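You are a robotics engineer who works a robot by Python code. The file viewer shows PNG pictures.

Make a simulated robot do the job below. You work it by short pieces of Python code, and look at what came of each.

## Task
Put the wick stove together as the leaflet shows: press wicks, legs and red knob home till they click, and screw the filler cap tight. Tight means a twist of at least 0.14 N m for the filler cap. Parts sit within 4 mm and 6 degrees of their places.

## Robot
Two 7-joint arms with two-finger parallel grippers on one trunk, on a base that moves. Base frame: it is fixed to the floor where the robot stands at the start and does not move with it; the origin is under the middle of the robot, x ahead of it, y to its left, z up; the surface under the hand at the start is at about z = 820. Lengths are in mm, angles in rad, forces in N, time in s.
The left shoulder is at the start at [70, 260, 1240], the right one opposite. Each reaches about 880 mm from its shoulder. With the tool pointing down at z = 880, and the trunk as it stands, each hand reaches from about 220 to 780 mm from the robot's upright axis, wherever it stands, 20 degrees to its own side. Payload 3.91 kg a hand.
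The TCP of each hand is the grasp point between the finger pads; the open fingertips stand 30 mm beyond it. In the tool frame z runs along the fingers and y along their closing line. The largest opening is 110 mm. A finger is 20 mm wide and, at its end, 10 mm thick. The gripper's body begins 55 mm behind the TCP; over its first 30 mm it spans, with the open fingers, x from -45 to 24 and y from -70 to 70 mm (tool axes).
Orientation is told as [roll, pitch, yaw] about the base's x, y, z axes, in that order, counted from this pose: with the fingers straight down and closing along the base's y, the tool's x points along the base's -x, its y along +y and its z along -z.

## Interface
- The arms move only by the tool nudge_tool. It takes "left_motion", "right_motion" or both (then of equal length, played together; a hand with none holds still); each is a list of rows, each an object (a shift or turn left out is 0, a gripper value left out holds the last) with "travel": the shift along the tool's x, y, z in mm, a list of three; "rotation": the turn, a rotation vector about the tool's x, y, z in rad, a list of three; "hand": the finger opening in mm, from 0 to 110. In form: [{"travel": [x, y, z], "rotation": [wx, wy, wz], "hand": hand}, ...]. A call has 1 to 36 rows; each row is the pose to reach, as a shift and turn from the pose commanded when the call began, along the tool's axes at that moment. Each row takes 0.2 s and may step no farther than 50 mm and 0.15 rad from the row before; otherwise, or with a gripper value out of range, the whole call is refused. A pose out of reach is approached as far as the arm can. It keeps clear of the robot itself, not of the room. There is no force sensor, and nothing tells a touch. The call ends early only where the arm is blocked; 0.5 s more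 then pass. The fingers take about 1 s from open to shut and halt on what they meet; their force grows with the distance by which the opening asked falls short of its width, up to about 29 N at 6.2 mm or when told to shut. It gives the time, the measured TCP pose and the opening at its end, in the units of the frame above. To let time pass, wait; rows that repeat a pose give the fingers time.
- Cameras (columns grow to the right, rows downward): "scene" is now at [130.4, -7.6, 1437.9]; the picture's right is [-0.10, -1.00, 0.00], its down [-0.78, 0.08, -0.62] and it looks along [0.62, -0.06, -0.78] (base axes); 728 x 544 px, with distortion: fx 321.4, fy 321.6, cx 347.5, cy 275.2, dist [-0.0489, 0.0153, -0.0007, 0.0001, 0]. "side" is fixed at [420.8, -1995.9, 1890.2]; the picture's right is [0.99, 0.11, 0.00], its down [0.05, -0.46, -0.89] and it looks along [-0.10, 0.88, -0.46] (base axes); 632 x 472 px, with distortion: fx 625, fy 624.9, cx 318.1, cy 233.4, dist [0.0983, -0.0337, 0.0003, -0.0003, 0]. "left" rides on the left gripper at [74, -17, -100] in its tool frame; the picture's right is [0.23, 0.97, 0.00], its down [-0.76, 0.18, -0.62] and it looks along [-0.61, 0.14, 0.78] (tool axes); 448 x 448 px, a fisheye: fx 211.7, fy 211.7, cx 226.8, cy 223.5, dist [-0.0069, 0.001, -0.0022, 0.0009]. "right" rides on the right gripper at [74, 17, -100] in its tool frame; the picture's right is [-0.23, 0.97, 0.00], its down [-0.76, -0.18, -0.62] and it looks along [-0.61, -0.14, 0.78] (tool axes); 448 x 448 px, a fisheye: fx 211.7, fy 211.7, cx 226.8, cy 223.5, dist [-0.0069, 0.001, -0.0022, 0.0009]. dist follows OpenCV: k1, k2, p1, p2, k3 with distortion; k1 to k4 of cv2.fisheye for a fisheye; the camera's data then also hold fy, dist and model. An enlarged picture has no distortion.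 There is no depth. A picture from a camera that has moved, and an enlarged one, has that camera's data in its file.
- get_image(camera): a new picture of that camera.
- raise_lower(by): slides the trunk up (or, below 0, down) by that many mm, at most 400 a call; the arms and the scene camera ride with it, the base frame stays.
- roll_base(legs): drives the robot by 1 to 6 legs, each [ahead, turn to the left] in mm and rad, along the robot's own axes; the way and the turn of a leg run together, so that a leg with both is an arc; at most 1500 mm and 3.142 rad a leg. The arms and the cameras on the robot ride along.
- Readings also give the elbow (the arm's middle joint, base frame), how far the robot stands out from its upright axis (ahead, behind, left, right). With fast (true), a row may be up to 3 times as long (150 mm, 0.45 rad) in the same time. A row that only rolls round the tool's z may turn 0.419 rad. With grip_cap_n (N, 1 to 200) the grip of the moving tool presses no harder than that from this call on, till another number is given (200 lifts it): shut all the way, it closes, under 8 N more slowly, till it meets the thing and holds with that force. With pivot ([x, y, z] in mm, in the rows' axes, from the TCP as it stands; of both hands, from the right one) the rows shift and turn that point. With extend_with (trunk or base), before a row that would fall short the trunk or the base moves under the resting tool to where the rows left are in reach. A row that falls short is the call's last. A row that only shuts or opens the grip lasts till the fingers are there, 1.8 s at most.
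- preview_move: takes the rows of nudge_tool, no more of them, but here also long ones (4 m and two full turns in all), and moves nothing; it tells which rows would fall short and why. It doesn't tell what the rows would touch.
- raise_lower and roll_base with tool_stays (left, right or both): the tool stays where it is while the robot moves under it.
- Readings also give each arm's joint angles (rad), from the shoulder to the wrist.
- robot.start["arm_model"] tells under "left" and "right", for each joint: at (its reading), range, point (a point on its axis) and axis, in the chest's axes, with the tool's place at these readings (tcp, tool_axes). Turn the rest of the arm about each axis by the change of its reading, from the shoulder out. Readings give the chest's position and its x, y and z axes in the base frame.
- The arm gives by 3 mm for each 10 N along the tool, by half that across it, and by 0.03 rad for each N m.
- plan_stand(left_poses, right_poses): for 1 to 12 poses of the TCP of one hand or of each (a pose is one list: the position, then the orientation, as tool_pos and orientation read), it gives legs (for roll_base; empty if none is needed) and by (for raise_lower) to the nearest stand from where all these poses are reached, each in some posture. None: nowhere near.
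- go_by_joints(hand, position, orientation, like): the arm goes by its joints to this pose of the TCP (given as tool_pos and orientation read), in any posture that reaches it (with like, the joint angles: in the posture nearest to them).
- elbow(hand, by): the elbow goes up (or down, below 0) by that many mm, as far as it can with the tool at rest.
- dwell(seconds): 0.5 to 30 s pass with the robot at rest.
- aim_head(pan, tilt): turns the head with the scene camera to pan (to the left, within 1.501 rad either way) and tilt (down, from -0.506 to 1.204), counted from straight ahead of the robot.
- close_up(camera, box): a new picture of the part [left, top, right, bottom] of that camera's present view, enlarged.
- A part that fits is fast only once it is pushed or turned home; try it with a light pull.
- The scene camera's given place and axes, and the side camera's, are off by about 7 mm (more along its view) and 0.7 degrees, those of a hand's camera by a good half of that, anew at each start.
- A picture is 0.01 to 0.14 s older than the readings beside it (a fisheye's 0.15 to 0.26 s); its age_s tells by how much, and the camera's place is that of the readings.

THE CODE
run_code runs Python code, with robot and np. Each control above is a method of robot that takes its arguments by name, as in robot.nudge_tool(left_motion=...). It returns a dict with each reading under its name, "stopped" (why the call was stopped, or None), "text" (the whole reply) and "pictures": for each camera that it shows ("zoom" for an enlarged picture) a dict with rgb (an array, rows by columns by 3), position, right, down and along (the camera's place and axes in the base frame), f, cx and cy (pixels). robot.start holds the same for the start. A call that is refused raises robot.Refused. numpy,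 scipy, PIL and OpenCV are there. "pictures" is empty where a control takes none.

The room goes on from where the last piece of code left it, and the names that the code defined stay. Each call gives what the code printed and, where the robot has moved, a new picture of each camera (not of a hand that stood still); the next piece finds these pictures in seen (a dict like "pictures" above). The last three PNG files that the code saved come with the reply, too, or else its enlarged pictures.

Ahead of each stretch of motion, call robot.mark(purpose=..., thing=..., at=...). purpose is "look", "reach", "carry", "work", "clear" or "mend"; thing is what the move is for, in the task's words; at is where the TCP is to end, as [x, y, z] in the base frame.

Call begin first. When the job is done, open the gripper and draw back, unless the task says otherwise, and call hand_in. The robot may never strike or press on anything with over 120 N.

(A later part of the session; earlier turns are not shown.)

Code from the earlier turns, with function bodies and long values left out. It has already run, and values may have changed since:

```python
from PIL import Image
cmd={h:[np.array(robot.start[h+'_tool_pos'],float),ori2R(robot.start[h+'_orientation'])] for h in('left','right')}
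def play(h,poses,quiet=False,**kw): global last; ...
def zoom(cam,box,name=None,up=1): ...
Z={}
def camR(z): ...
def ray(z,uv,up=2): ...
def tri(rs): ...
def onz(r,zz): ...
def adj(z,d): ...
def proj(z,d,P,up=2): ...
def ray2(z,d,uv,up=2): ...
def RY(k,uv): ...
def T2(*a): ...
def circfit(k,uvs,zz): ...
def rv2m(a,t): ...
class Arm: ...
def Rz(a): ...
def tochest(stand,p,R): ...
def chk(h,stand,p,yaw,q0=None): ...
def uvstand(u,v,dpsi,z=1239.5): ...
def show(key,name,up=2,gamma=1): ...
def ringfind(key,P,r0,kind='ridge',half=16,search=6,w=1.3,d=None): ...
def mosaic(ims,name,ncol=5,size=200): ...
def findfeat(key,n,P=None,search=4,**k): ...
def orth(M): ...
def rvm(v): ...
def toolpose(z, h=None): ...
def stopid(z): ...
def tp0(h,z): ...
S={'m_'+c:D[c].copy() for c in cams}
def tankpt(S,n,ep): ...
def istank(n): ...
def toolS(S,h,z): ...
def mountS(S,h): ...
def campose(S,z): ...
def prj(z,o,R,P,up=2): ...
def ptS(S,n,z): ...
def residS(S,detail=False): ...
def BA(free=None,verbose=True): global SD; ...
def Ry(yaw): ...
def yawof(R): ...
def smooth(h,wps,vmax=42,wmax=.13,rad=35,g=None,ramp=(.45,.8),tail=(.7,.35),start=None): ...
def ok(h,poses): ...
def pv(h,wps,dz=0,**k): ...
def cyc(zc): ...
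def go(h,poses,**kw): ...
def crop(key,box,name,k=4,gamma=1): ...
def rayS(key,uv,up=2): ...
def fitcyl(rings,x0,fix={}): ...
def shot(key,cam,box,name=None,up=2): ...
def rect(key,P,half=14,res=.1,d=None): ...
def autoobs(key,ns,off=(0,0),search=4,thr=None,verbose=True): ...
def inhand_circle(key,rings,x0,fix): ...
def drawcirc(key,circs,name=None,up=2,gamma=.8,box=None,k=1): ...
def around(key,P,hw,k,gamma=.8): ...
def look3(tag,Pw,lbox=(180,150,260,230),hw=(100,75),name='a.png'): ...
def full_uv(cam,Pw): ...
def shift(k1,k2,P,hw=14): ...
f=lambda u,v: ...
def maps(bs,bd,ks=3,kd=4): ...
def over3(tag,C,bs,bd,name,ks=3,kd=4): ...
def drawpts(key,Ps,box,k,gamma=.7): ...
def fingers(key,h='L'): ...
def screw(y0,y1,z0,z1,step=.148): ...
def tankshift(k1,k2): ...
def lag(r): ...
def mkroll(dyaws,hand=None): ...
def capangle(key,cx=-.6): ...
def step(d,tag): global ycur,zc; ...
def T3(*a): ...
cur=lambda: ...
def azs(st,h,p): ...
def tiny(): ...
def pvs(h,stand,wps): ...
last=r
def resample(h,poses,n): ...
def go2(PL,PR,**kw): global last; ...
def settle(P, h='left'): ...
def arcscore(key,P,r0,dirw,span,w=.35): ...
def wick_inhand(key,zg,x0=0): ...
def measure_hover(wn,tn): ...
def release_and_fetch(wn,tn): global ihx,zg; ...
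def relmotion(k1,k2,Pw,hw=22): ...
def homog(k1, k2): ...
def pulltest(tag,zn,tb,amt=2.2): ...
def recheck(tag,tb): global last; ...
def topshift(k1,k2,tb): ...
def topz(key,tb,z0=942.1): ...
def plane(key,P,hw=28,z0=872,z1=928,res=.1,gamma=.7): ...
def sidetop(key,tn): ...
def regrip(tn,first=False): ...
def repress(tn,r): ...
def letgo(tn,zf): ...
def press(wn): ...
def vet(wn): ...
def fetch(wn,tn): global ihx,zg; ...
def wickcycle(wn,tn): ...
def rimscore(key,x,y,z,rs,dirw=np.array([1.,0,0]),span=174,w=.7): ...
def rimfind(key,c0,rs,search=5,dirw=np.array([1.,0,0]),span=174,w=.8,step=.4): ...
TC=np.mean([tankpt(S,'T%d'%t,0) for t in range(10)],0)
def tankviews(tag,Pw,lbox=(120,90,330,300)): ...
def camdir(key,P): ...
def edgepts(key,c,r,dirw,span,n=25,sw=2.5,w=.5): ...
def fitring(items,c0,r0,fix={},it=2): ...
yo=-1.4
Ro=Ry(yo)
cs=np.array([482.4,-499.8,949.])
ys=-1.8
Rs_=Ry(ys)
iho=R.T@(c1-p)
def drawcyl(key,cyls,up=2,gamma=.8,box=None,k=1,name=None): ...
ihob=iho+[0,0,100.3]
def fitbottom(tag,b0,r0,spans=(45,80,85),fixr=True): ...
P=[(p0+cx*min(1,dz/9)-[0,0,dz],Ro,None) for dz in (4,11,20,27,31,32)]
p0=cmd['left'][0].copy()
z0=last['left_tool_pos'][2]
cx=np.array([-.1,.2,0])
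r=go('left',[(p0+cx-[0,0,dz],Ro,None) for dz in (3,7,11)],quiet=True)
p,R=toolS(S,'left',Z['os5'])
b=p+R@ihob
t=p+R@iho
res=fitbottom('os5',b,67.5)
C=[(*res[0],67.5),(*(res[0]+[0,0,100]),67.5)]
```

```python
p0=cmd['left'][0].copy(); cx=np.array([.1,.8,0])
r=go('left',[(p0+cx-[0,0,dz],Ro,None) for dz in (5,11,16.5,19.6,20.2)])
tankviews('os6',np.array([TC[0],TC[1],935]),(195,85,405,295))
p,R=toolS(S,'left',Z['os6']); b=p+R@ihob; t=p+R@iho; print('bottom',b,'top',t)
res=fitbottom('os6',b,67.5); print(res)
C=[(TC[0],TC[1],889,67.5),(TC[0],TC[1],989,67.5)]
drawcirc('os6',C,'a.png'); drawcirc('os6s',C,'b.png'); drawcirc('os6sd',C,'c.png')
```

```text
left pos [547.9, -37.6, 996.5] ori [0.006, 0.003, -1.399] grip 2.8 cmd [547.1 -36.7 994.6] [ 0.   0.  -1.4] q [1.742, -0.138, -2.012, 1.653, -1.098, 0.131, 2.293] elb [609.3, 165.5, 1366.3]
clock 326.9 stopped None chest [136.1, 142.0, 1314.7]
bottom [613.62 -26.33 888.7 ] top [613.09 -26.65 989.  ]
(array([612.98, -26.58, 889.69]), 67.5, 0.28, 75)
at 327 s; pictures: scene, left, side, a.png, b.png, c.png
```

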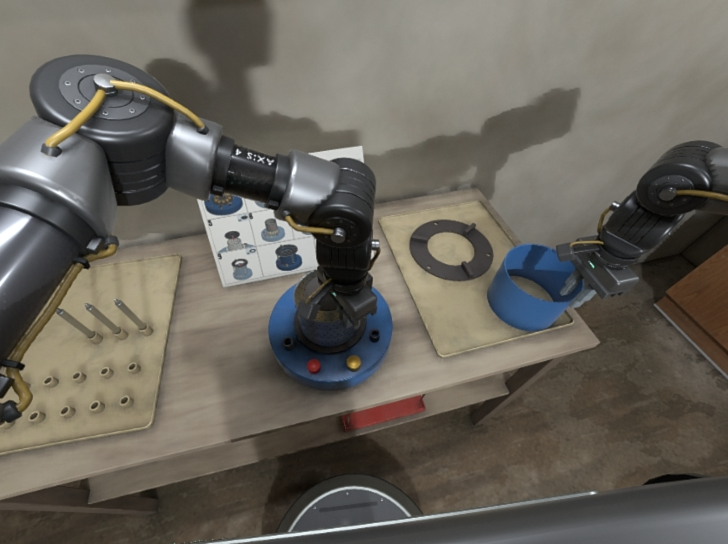

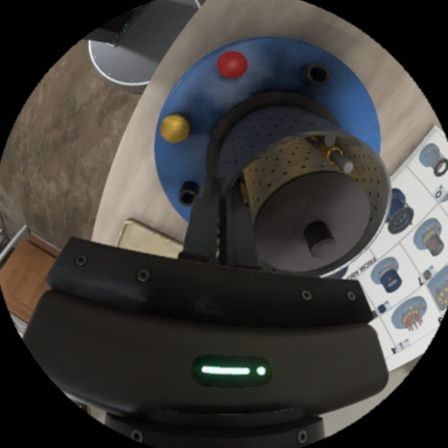

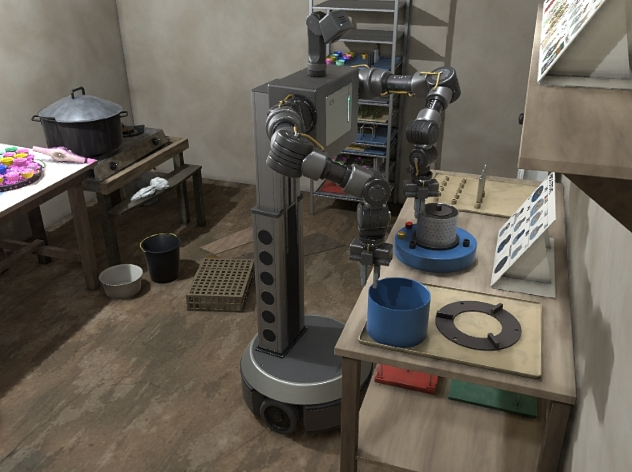

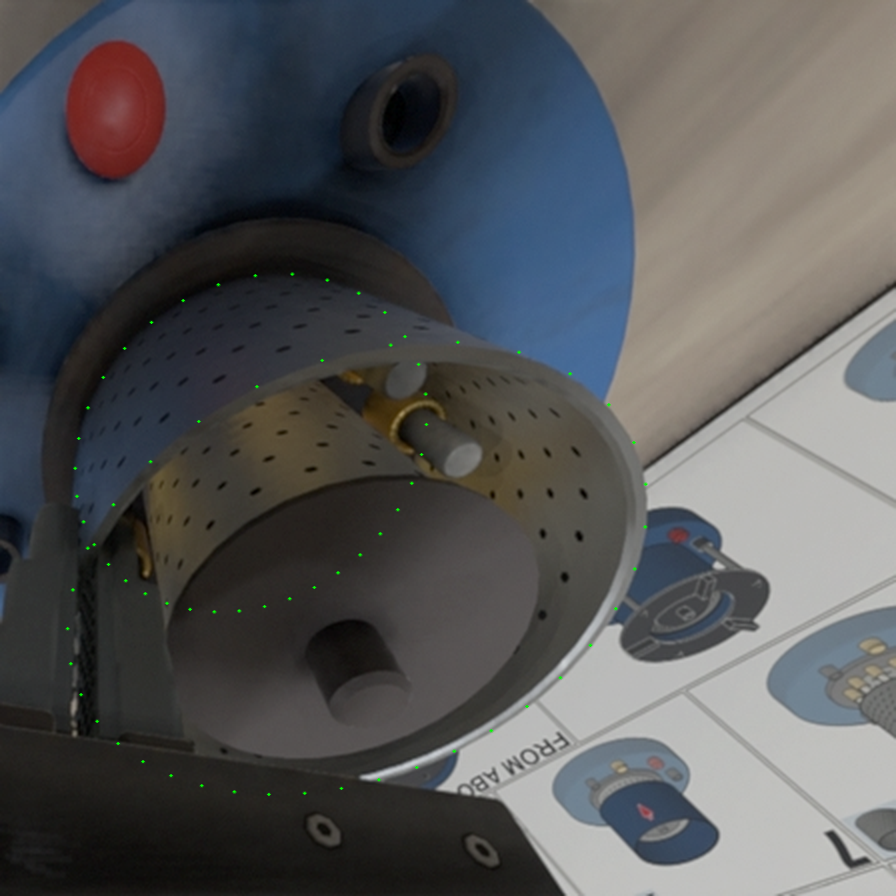

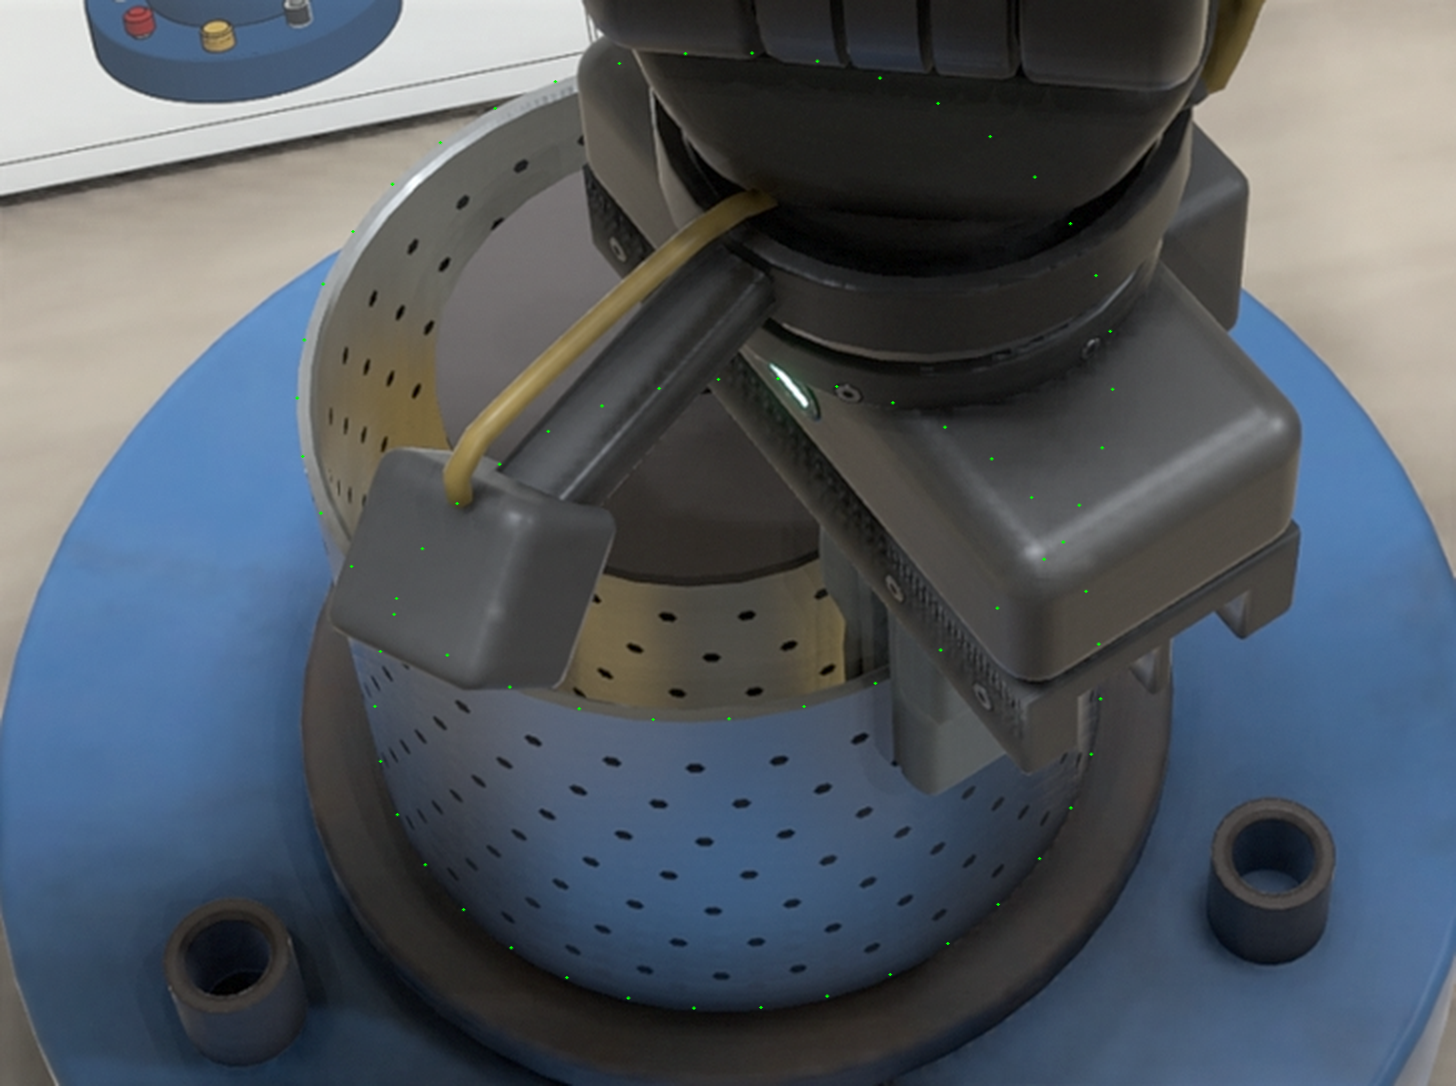

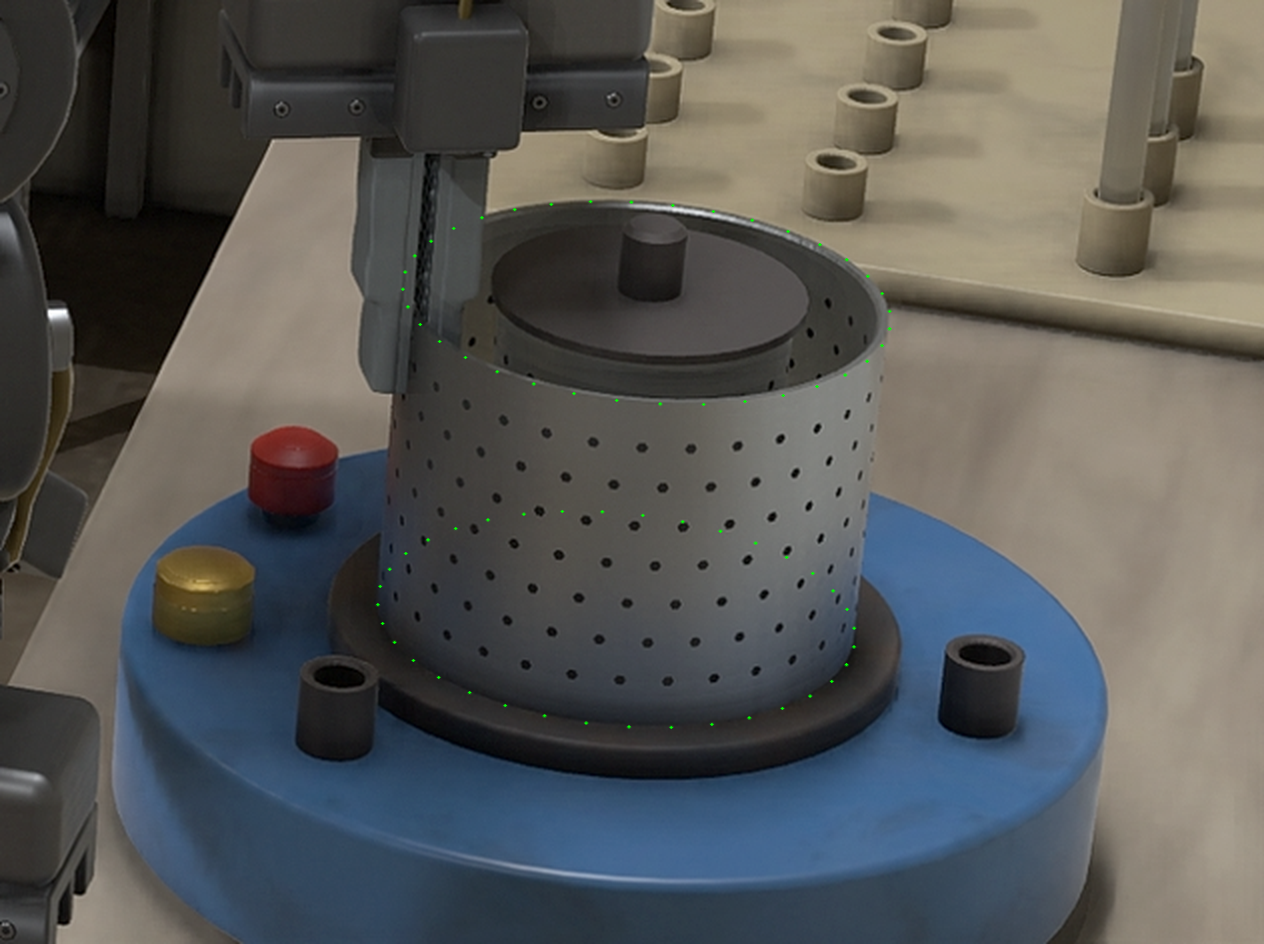

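```python
p0=cmd['left'][0].copy(); legs=[np.array(S['p_L%d'%i],float) for i in range(3)]; print(legs)
robot.mark(purpose='clear',thing='outer sleeve',at=[p0[0],p0[1],1050])
play('left',[(p0+[0,0,1.2],Ro,None),(p0+[0,0,1.2],Ro,10)],quiet=True)
L=legs[0]; tg=np.array([L[0],L[1],955])-np.array([-.3,.6,.5]); yl=-1.4
robot.mark(purpose='reach',thing='leg',at=[L[0],L[1],955])
P=smooth('left',[([p0[0],p0[1],1062],yo),([tg[0],tg[1],1030],yl),(tg,yl)],rad=[20,25],vmax=46,ramp=(.3,.6),tail=(.6,.4,.18))
P=[(p,R,10 if i<3 else 28) for i,(p,R,g) in enumerate(P)]; print(np.round([p for p,_,_ in P]))
r=go('left',settle(P))
shot('L0a','left',(170,130,280,240))
Pw=np.array([TC[0],TC[1],940]); u=full_uv('scene',Pw); shot('os7s','scene',[u[0]-60,u[1]-45,u[0]+61,u[1]+45]); u=full_uv('side',Pw); shot('os7sd','side',[u[0]-52,u[1]-39,u[0]+53,u[1]+39])
C=[(TC[0],TC[1],992,44.2),(TC[0],TC[1],989,67.5),(TC[0],TC[1],889,67.5)]
Image.fromarray(np.hstack([drawcirc('os7s',C,box=(250,30,1250,1050)),drawcirc('os7sd',C,box=(200,0,1100,944))[:,:,:] if False else np.pad(drawcirc('os7sd',C,box=(200,0,1100,944)),((0,76),(0,0),(0,0)))])).save('c.png')
drawcirc('L0a',[(L[0],L[1],954.5,7),(L[0],L[1],848,10.7),(L[0],L[1],967.6,.5)],'a.png')
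shot('sh0','right',(212,40,412,240)); 
for ro in(85,85.5,86,86.5): print(ro,rimfind('sh0',cs,[ro,ro-3],5,camdir('sh0',cs),120,step=.6))
p,R=toolS(S,'right',Z['sh0']); c,sc=rimfind('sh0',cs,[85.5,82.5],5,camdir('sh0',cs),120,step=.6); print(R.T@(c-p),p)
drawcirc('sh0',[(*c,85.5),(*c,82.5),(c[0],c[1],824.3,82.5)],'b.png')
```

```text
[array([806.78, 378.74, 967.35]), array([821.87, 437.16, 967.38]), array([837.  , 495.12, 967.34])]
[[ 547.  -37. 1009.]
 [ 547.  -37. 1035.]
 [ 560.  -16. 1060.]
 [ 583.   21. 1058.]
 [ 607.   58. 1055.]
 [ 630.   95. 1052.]
 [ 653.  132. 1049.]
 [ 676.  169. 1046.]
 [ 699.  206. 1043.]
 [ 722.  243. 1040.]
 [ 746.  280. 1038.]
 [ 769.  317. 1035.]
 [ 792.  354. 1032.]
 [ 807.  378. 1006.]
 [ 807.  378.  980.]
 [ 807.  378.  962.]
 [ 807.  378.  954.]]
left pos [807.5, 379.3, 954.5] ori [0.002, -0.001, -1.399] grip 28.3 cmd [807.1 378.1 954.5] [ 0.   0.  -1.4] q [1.653, 0.803, -2.138, 1.384, -1.079, 0.145, 1.112] elb [639.3, 506.5, 1326.8]
clock 331.4 stopped None chest [136.1, 142.7, 1318.6]
85 (array([ 483.62, -496.06,  949.  ]), np.float64(0.26219606399536133))
85.5 (array([ 483.39, -496.6 ,  949.  ]), np.float64(0.2773083448410034))
86 (array([ 483.15, -497.08,  949.  ]), np.float64(0.2857762575149536))
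86.5 (array([ 483.11, -497.66,  949.  ]), np.float64(0.278666615486145))
[ 2.9  84.02 38.34] [ 400.9  -480.26  987.28]
at 331 s; pictures: scene, left, side, c.png, a.png, b.png
```

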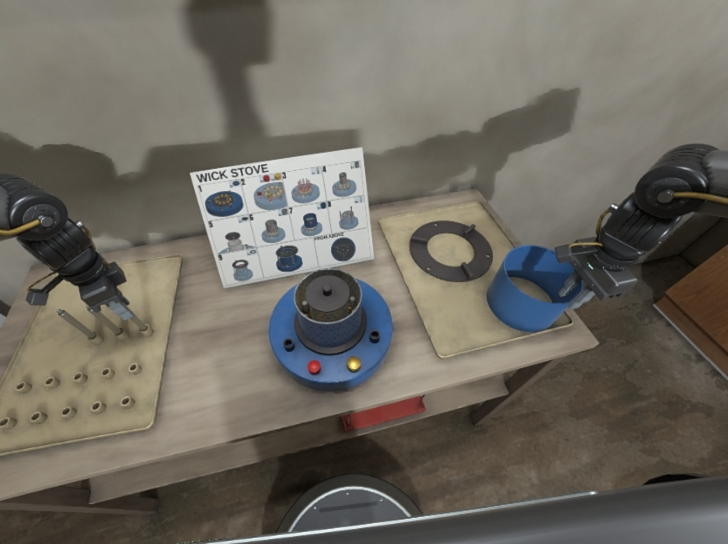

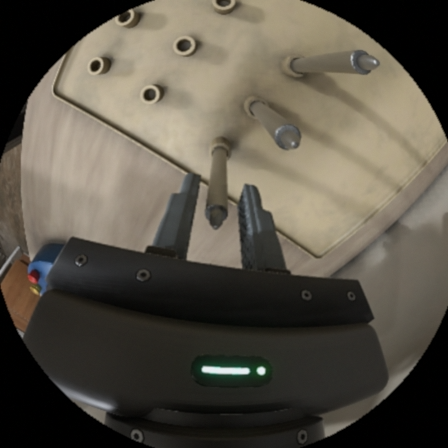

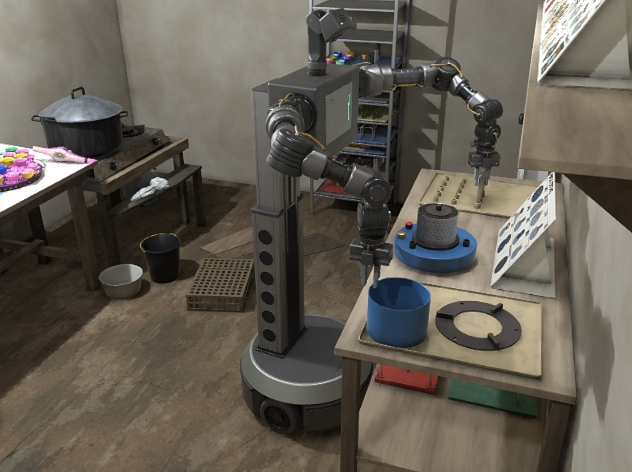

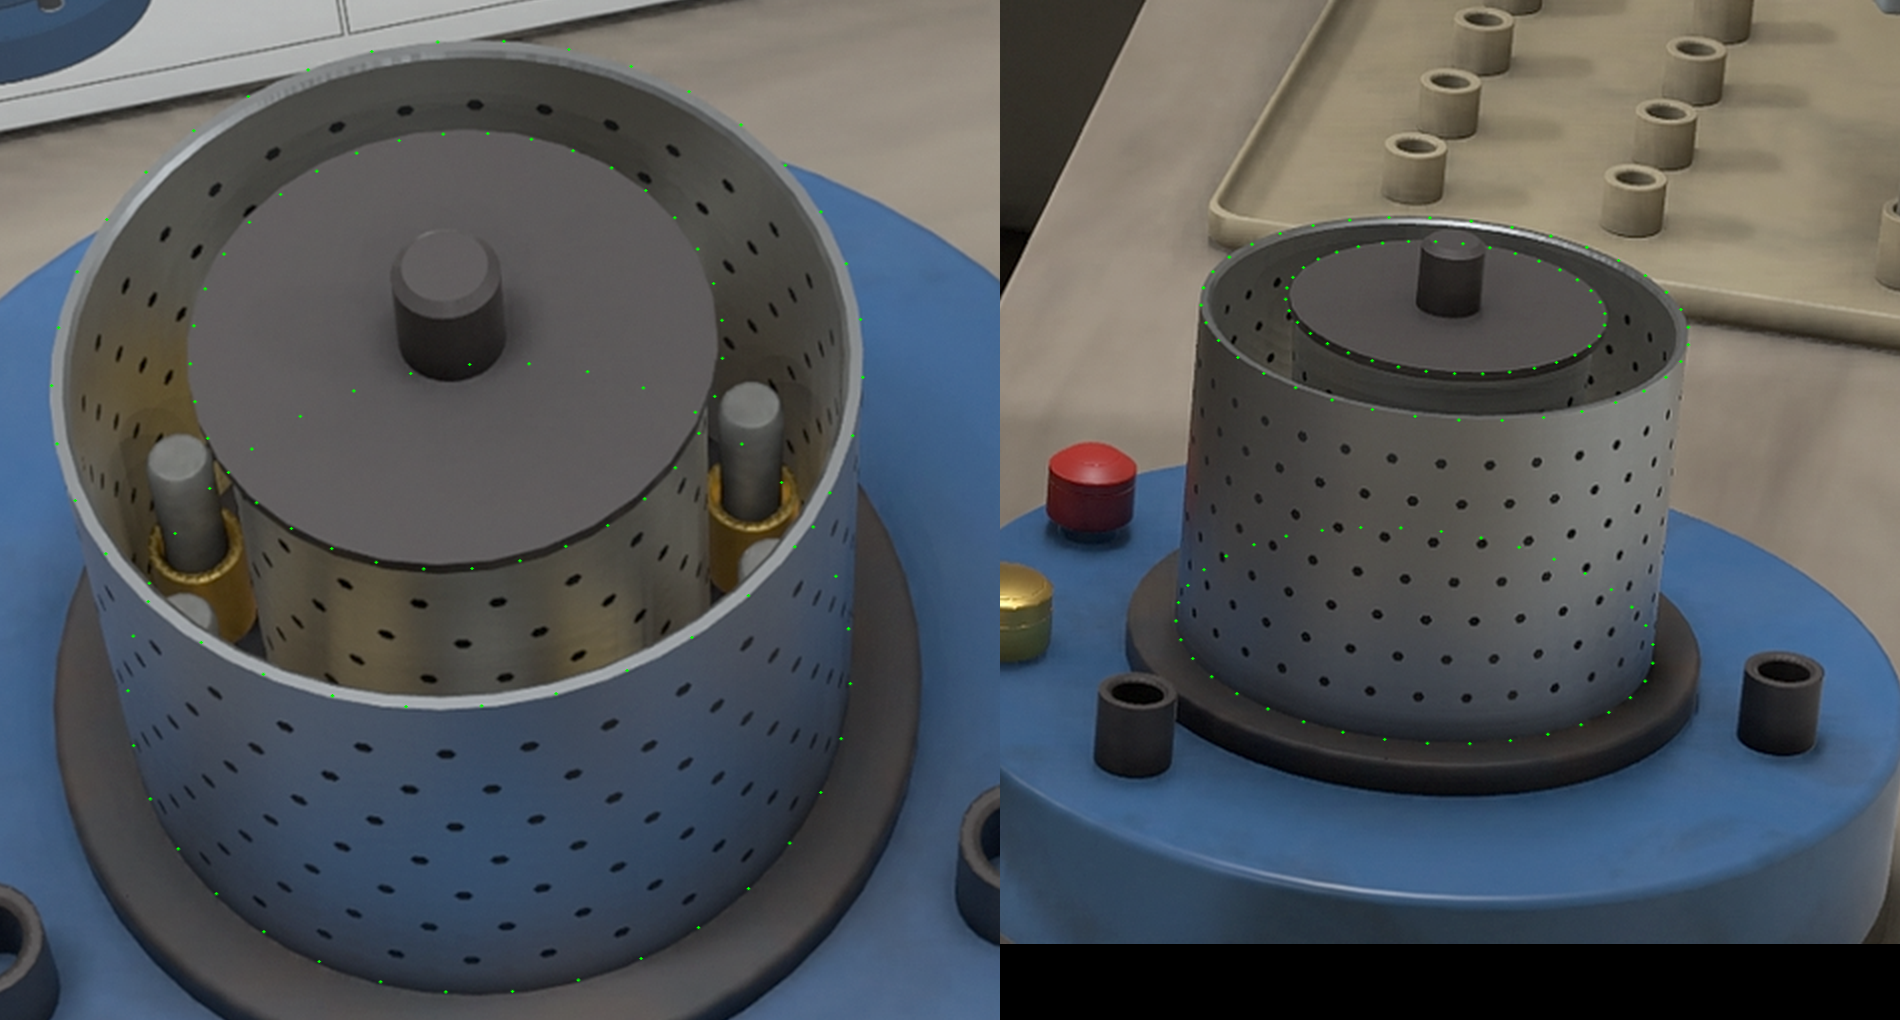

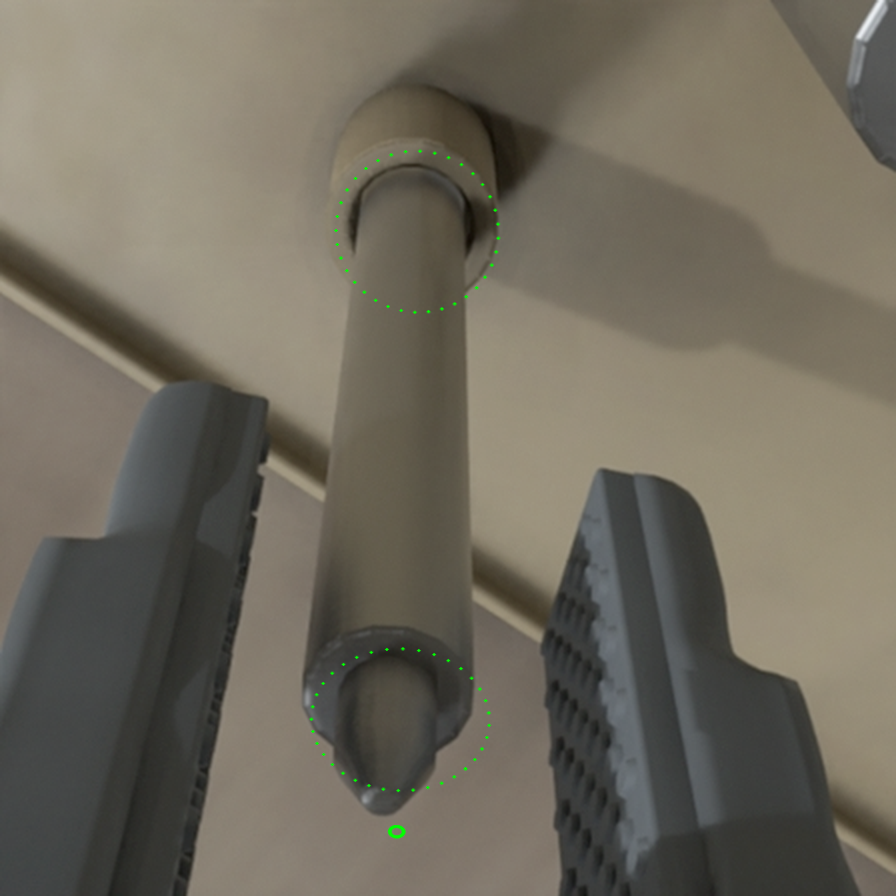

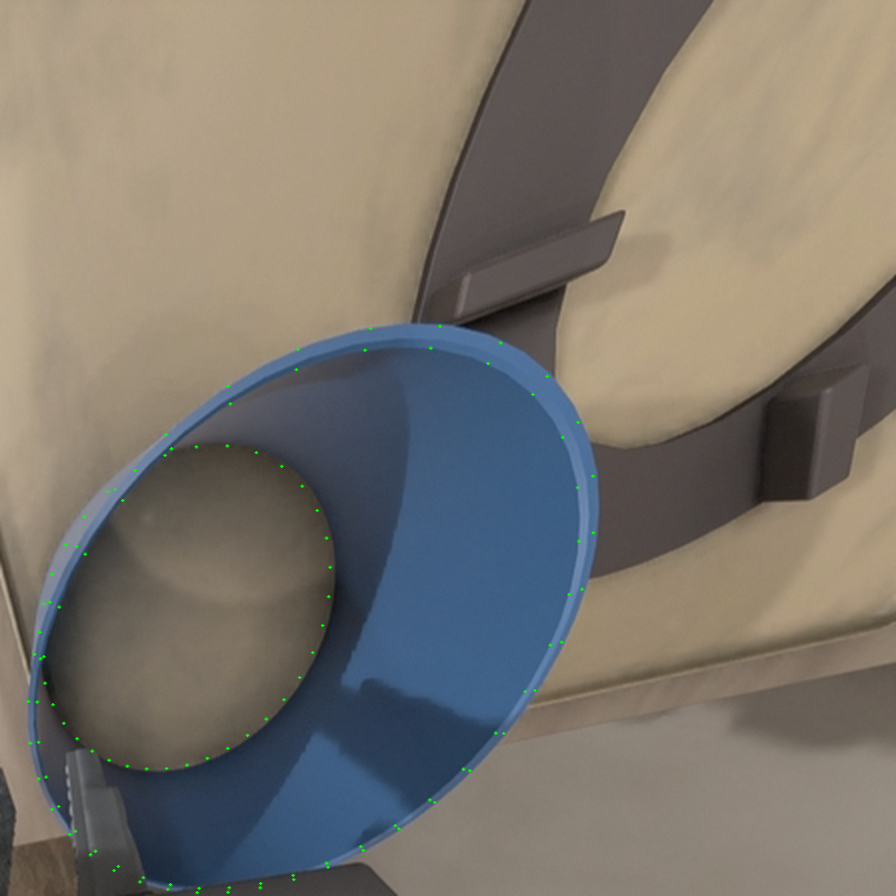

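```python
p0=cmd['right'][0].copy(); cx=Rs_@np.array([2.3,-.3,0])
robot.mark(purpose='reach',thing='shield',at=[p0[0]+cx[0],p0[1]+cx[1],950])
P=[(p0+cx*min(1,dz/15)-[0,0,dz],Rs_,g) for dz,g in ((9,18),(22,16),(32,16),(37,16))]; P.append((P[-1][0],Rs_,0))
r=go('right',P); shot('sh1','right',(212,50,422,260))
p,R=toolS(S,'right',Z['sh1']); c1,sc=rimfind('sh1',np.array([483.1,-497.1,949]),[86,83],3,camdir('sh1',cs),100,step=.5); ihs=R.T@(c1-p); print(c1,sc,'in tool',ihs)
p0=cmd['right'][0].copy(); pl=TC-Rs_[:,1]*84.2
robot.mark(purpose='carry',thing='shield',at=[pl[0],pl[1],1006])
r=go('right',settle([(p0+[0,0,dz],Rs_,None) for dz in (4,12,21,25)],'right'))
shot('sh2','right',(212,50,422,260)); u=full_uv('side',cs-[0,0,35]); shot('sh2sd','side',[u[0]-56,u[1]-42,u[0]+57,u[1]+42])
p,R=toolS(S,'right',Z['sh2']); t=p+R@ihs; n=-R[:,2]; CY=[(t,n,86),(t,n,83),(t-124.7*n,n,86),(t-124.7*n,n,83)]
drawcyl('sh2',CY,name='a.png'); drawcyl('sh2sd',CY[::2],name='b.png'); drawcirc('sh1',[(*c1,86),(*c1,83),(c1[0],c1[1],824.3,83)],'c.png')
```

```text
right pos [400.4, -478.2, 948.6] ori [0.001, 0.002, -1.803] grip 2.9 cmd [ 400.1 -477.   950.5] [ 0.   0.  -1.8] q [1.721, 1.087, -2.208, 1.702, -1.061, 0.007, -2.655] elb [195.1, -498.0, 1329.3]
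clock 333.1 stopped None chest [136.0, 142.4, 1318.6]
[ 482.41 -498.48  949.  ] 0.3040272891521454 in tool [-0.55 84.52  0.85]
right pos [400.1, -478.4, 975.2] ori [0.0, -0.003, -1.802] grip 2.9 cmd [ 400.1 -477.   975.5] [ 0.   0.  -1.8] q [1.777, 1.114, -2.162, 1.742, -1.157, 0.021, -2.644] elb [186.6, -497.8, 1334.2]
clock 334.6 stopped None chest [135.5, 141.2, 1312.3]
at 335 s; pictures: scene, right, side, a.png, b.png, c.png
```

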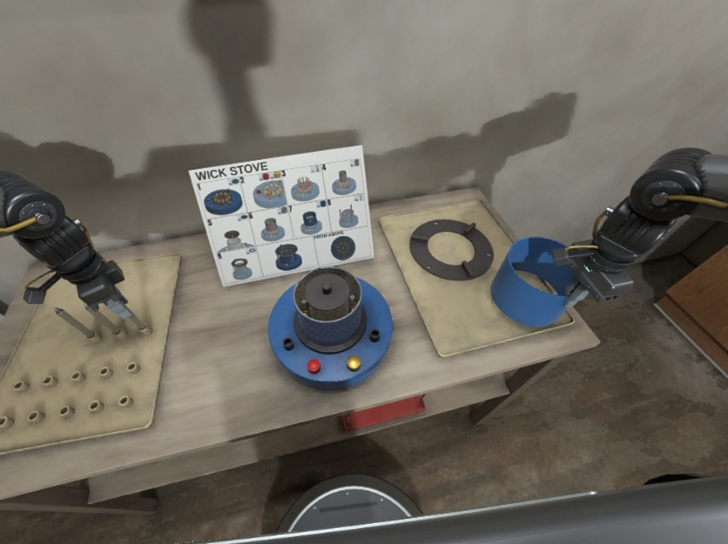

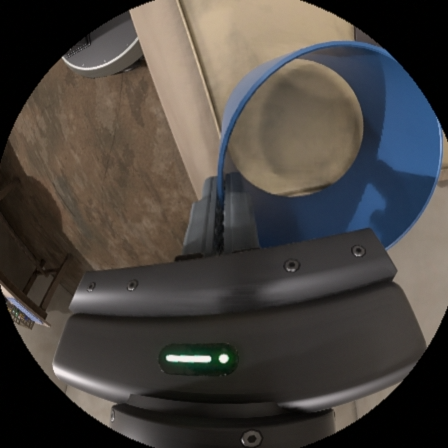

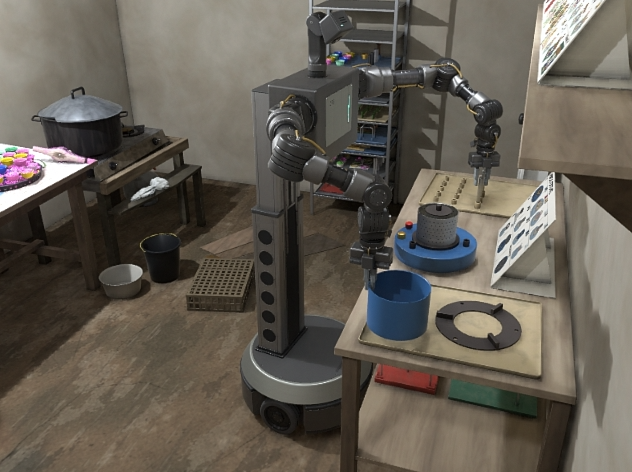

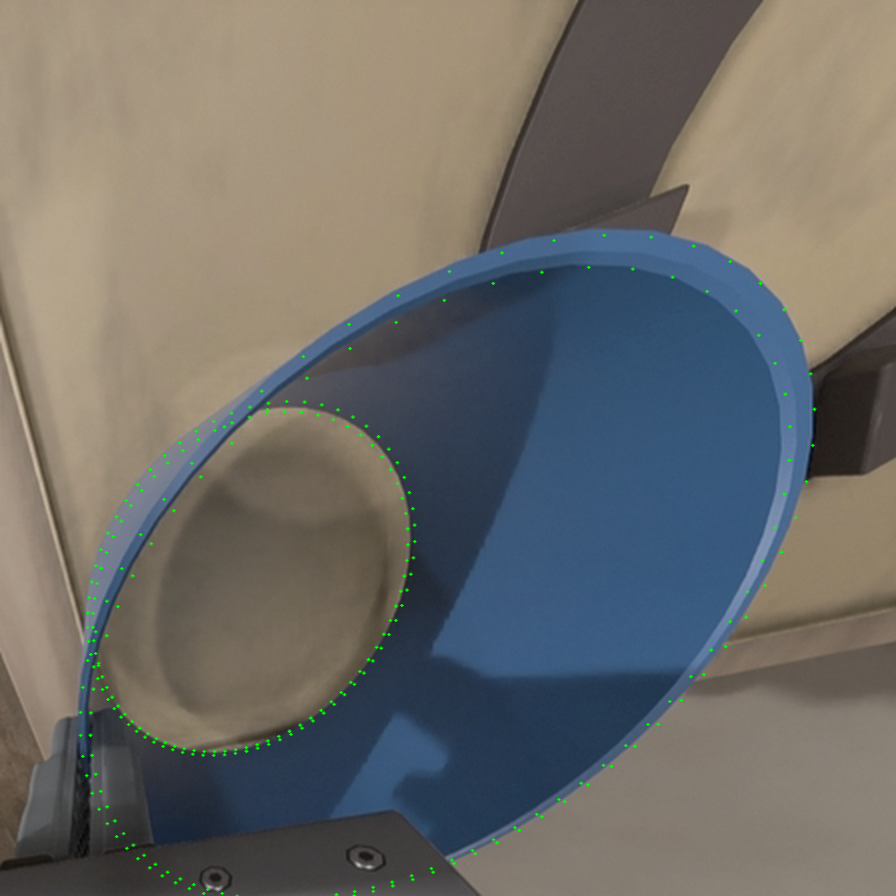

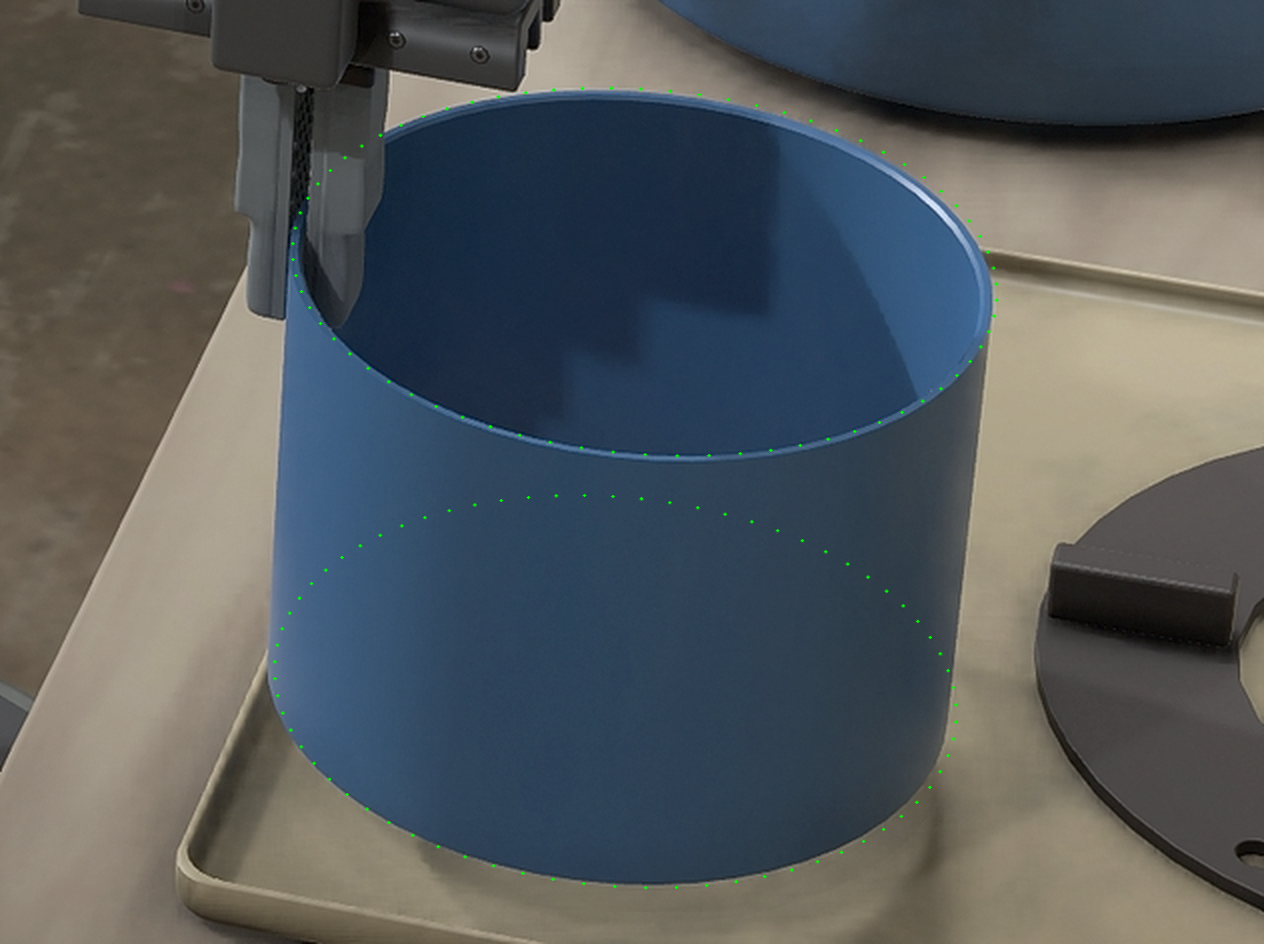

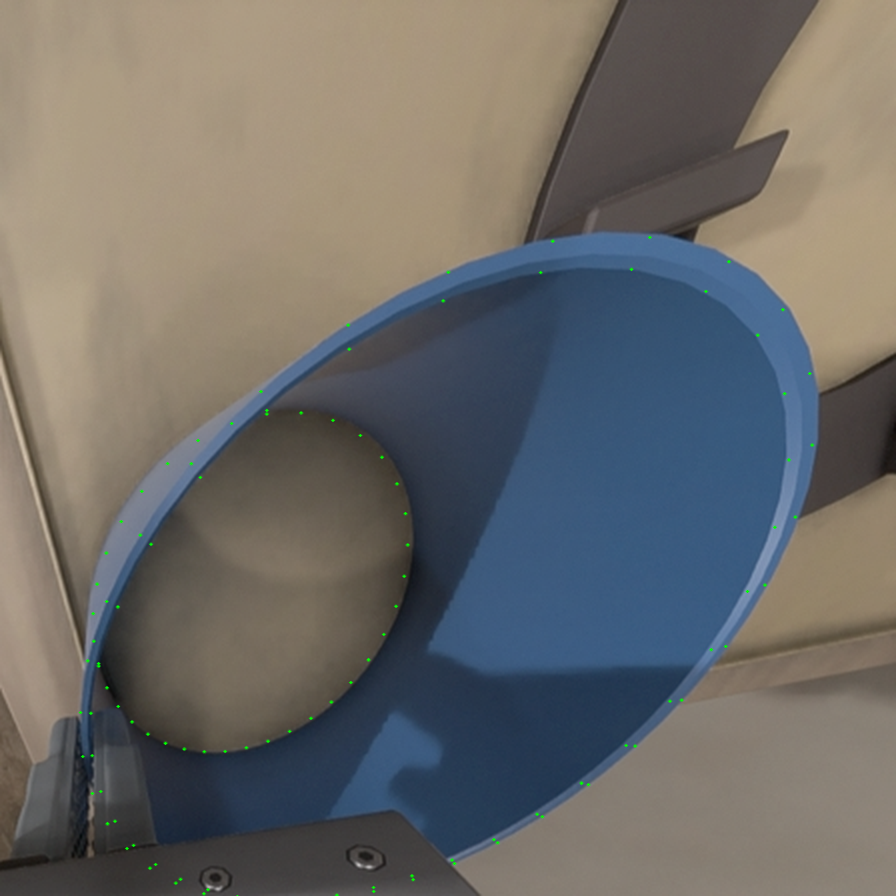

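```python
p0=cmd['right'][0].copy(); ihsb=ihs+[0,-.8,125.3]
tg=np.array([TC[0],TC[1],897])-Rs_@ihsb-np.array([1.5,-1.,0])
mid=np.r_[p0[:2]+(tg[:2]-p0[:2])*.5,1162]
P=smooth('right',[([p0[0],p0[1],1040],ys),(mid,ys),([tg[0],tg[1],1168],ys),(tg,ys)],rad=[32,60,28],vmax=38,ramp=(.3,.6,.85),tail=(.7,.5,.3,.1)); print(np.round([p for p,_,_ in P]))
r=go('right',settle(P,'right')); hand='right'; tankviews('sh3',np.array([TC[0],TC[1],935]),(190,30,400,240))
p,R=toolS(S,'right',Z['sh3']); b=p+R@ihsb; t=p+R@ihs; print('bottom',b,'top',t)
res=fitbottom('sh3',b,86,(0,75,85)); print(res,fitbottom('sh3',b,86,(0,75,85),fixr=False))
C=[(*res[0],86),(*t,86),(TC[0],TC[1],880,81)]
drawcirc('sh3',C+[(*res[0],83)],'a.png'); drawcirc('sh3s',C,'b.png'); drawcirc('sh3sd',C,'c.png')
```

```text
[[ 400. -477.  986.]
 [ 400. -477. 1008.]
 [ 402. -469. 1038.]
 [ 410. -440. 1059.]
 [ 419. -409. 1075.]
 [ 428. -377. 1092.]
 [ 436. -346. 1108.]
 [ 445. -314. 1124.]
 [ 454. -282. 1140.]
 [ 463. -249. 1153.]
 [ 473. -215. 1161.]
 [ 482. -180. 1164.]
 [ 492. -145. 1164.]
 [ 502. -109. 1165.]
 [ 511.  -74. 1166.]
 [ 521.  -39. 1167.]
 [ 530.   -8. 1155.]
 [ 530.   -6. 1118.]
 [ 530.   -6. 1082.]
 [ 530.   -6. 1056.]
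 [ 530.   -6. 1038.]
 [ 530.   -6. 1027.]
 [ 530.   -6. 1023.]]
right pos [531.9, -6.8, 1021.9] ori [0.0, -0.005, -1.802] grip 2.9 cmd [ 530.3   -5.7 1023.1] [ 0.   0.  -1.8] q [1.813, -0.037, -2.0, 1.88, -1.086, 0.105, -1.361] elb [479.4, -208.8, 1397.2]
clock 339.6 stopped None chest [135.6, 142.6, 1316.1]
bottom [614.11 -27.15 896.65] top [ 615.12  -26.8  1021.95]
(array([613.7 , -25.82, 898.27]), 86.0, 0.08, 50) (array([613.77, -25.86, 898.38]), 86.11834446166372, 0.08, 50)
at 340 s; pictures: scene, right, side, a.png, b.png, c.png
```

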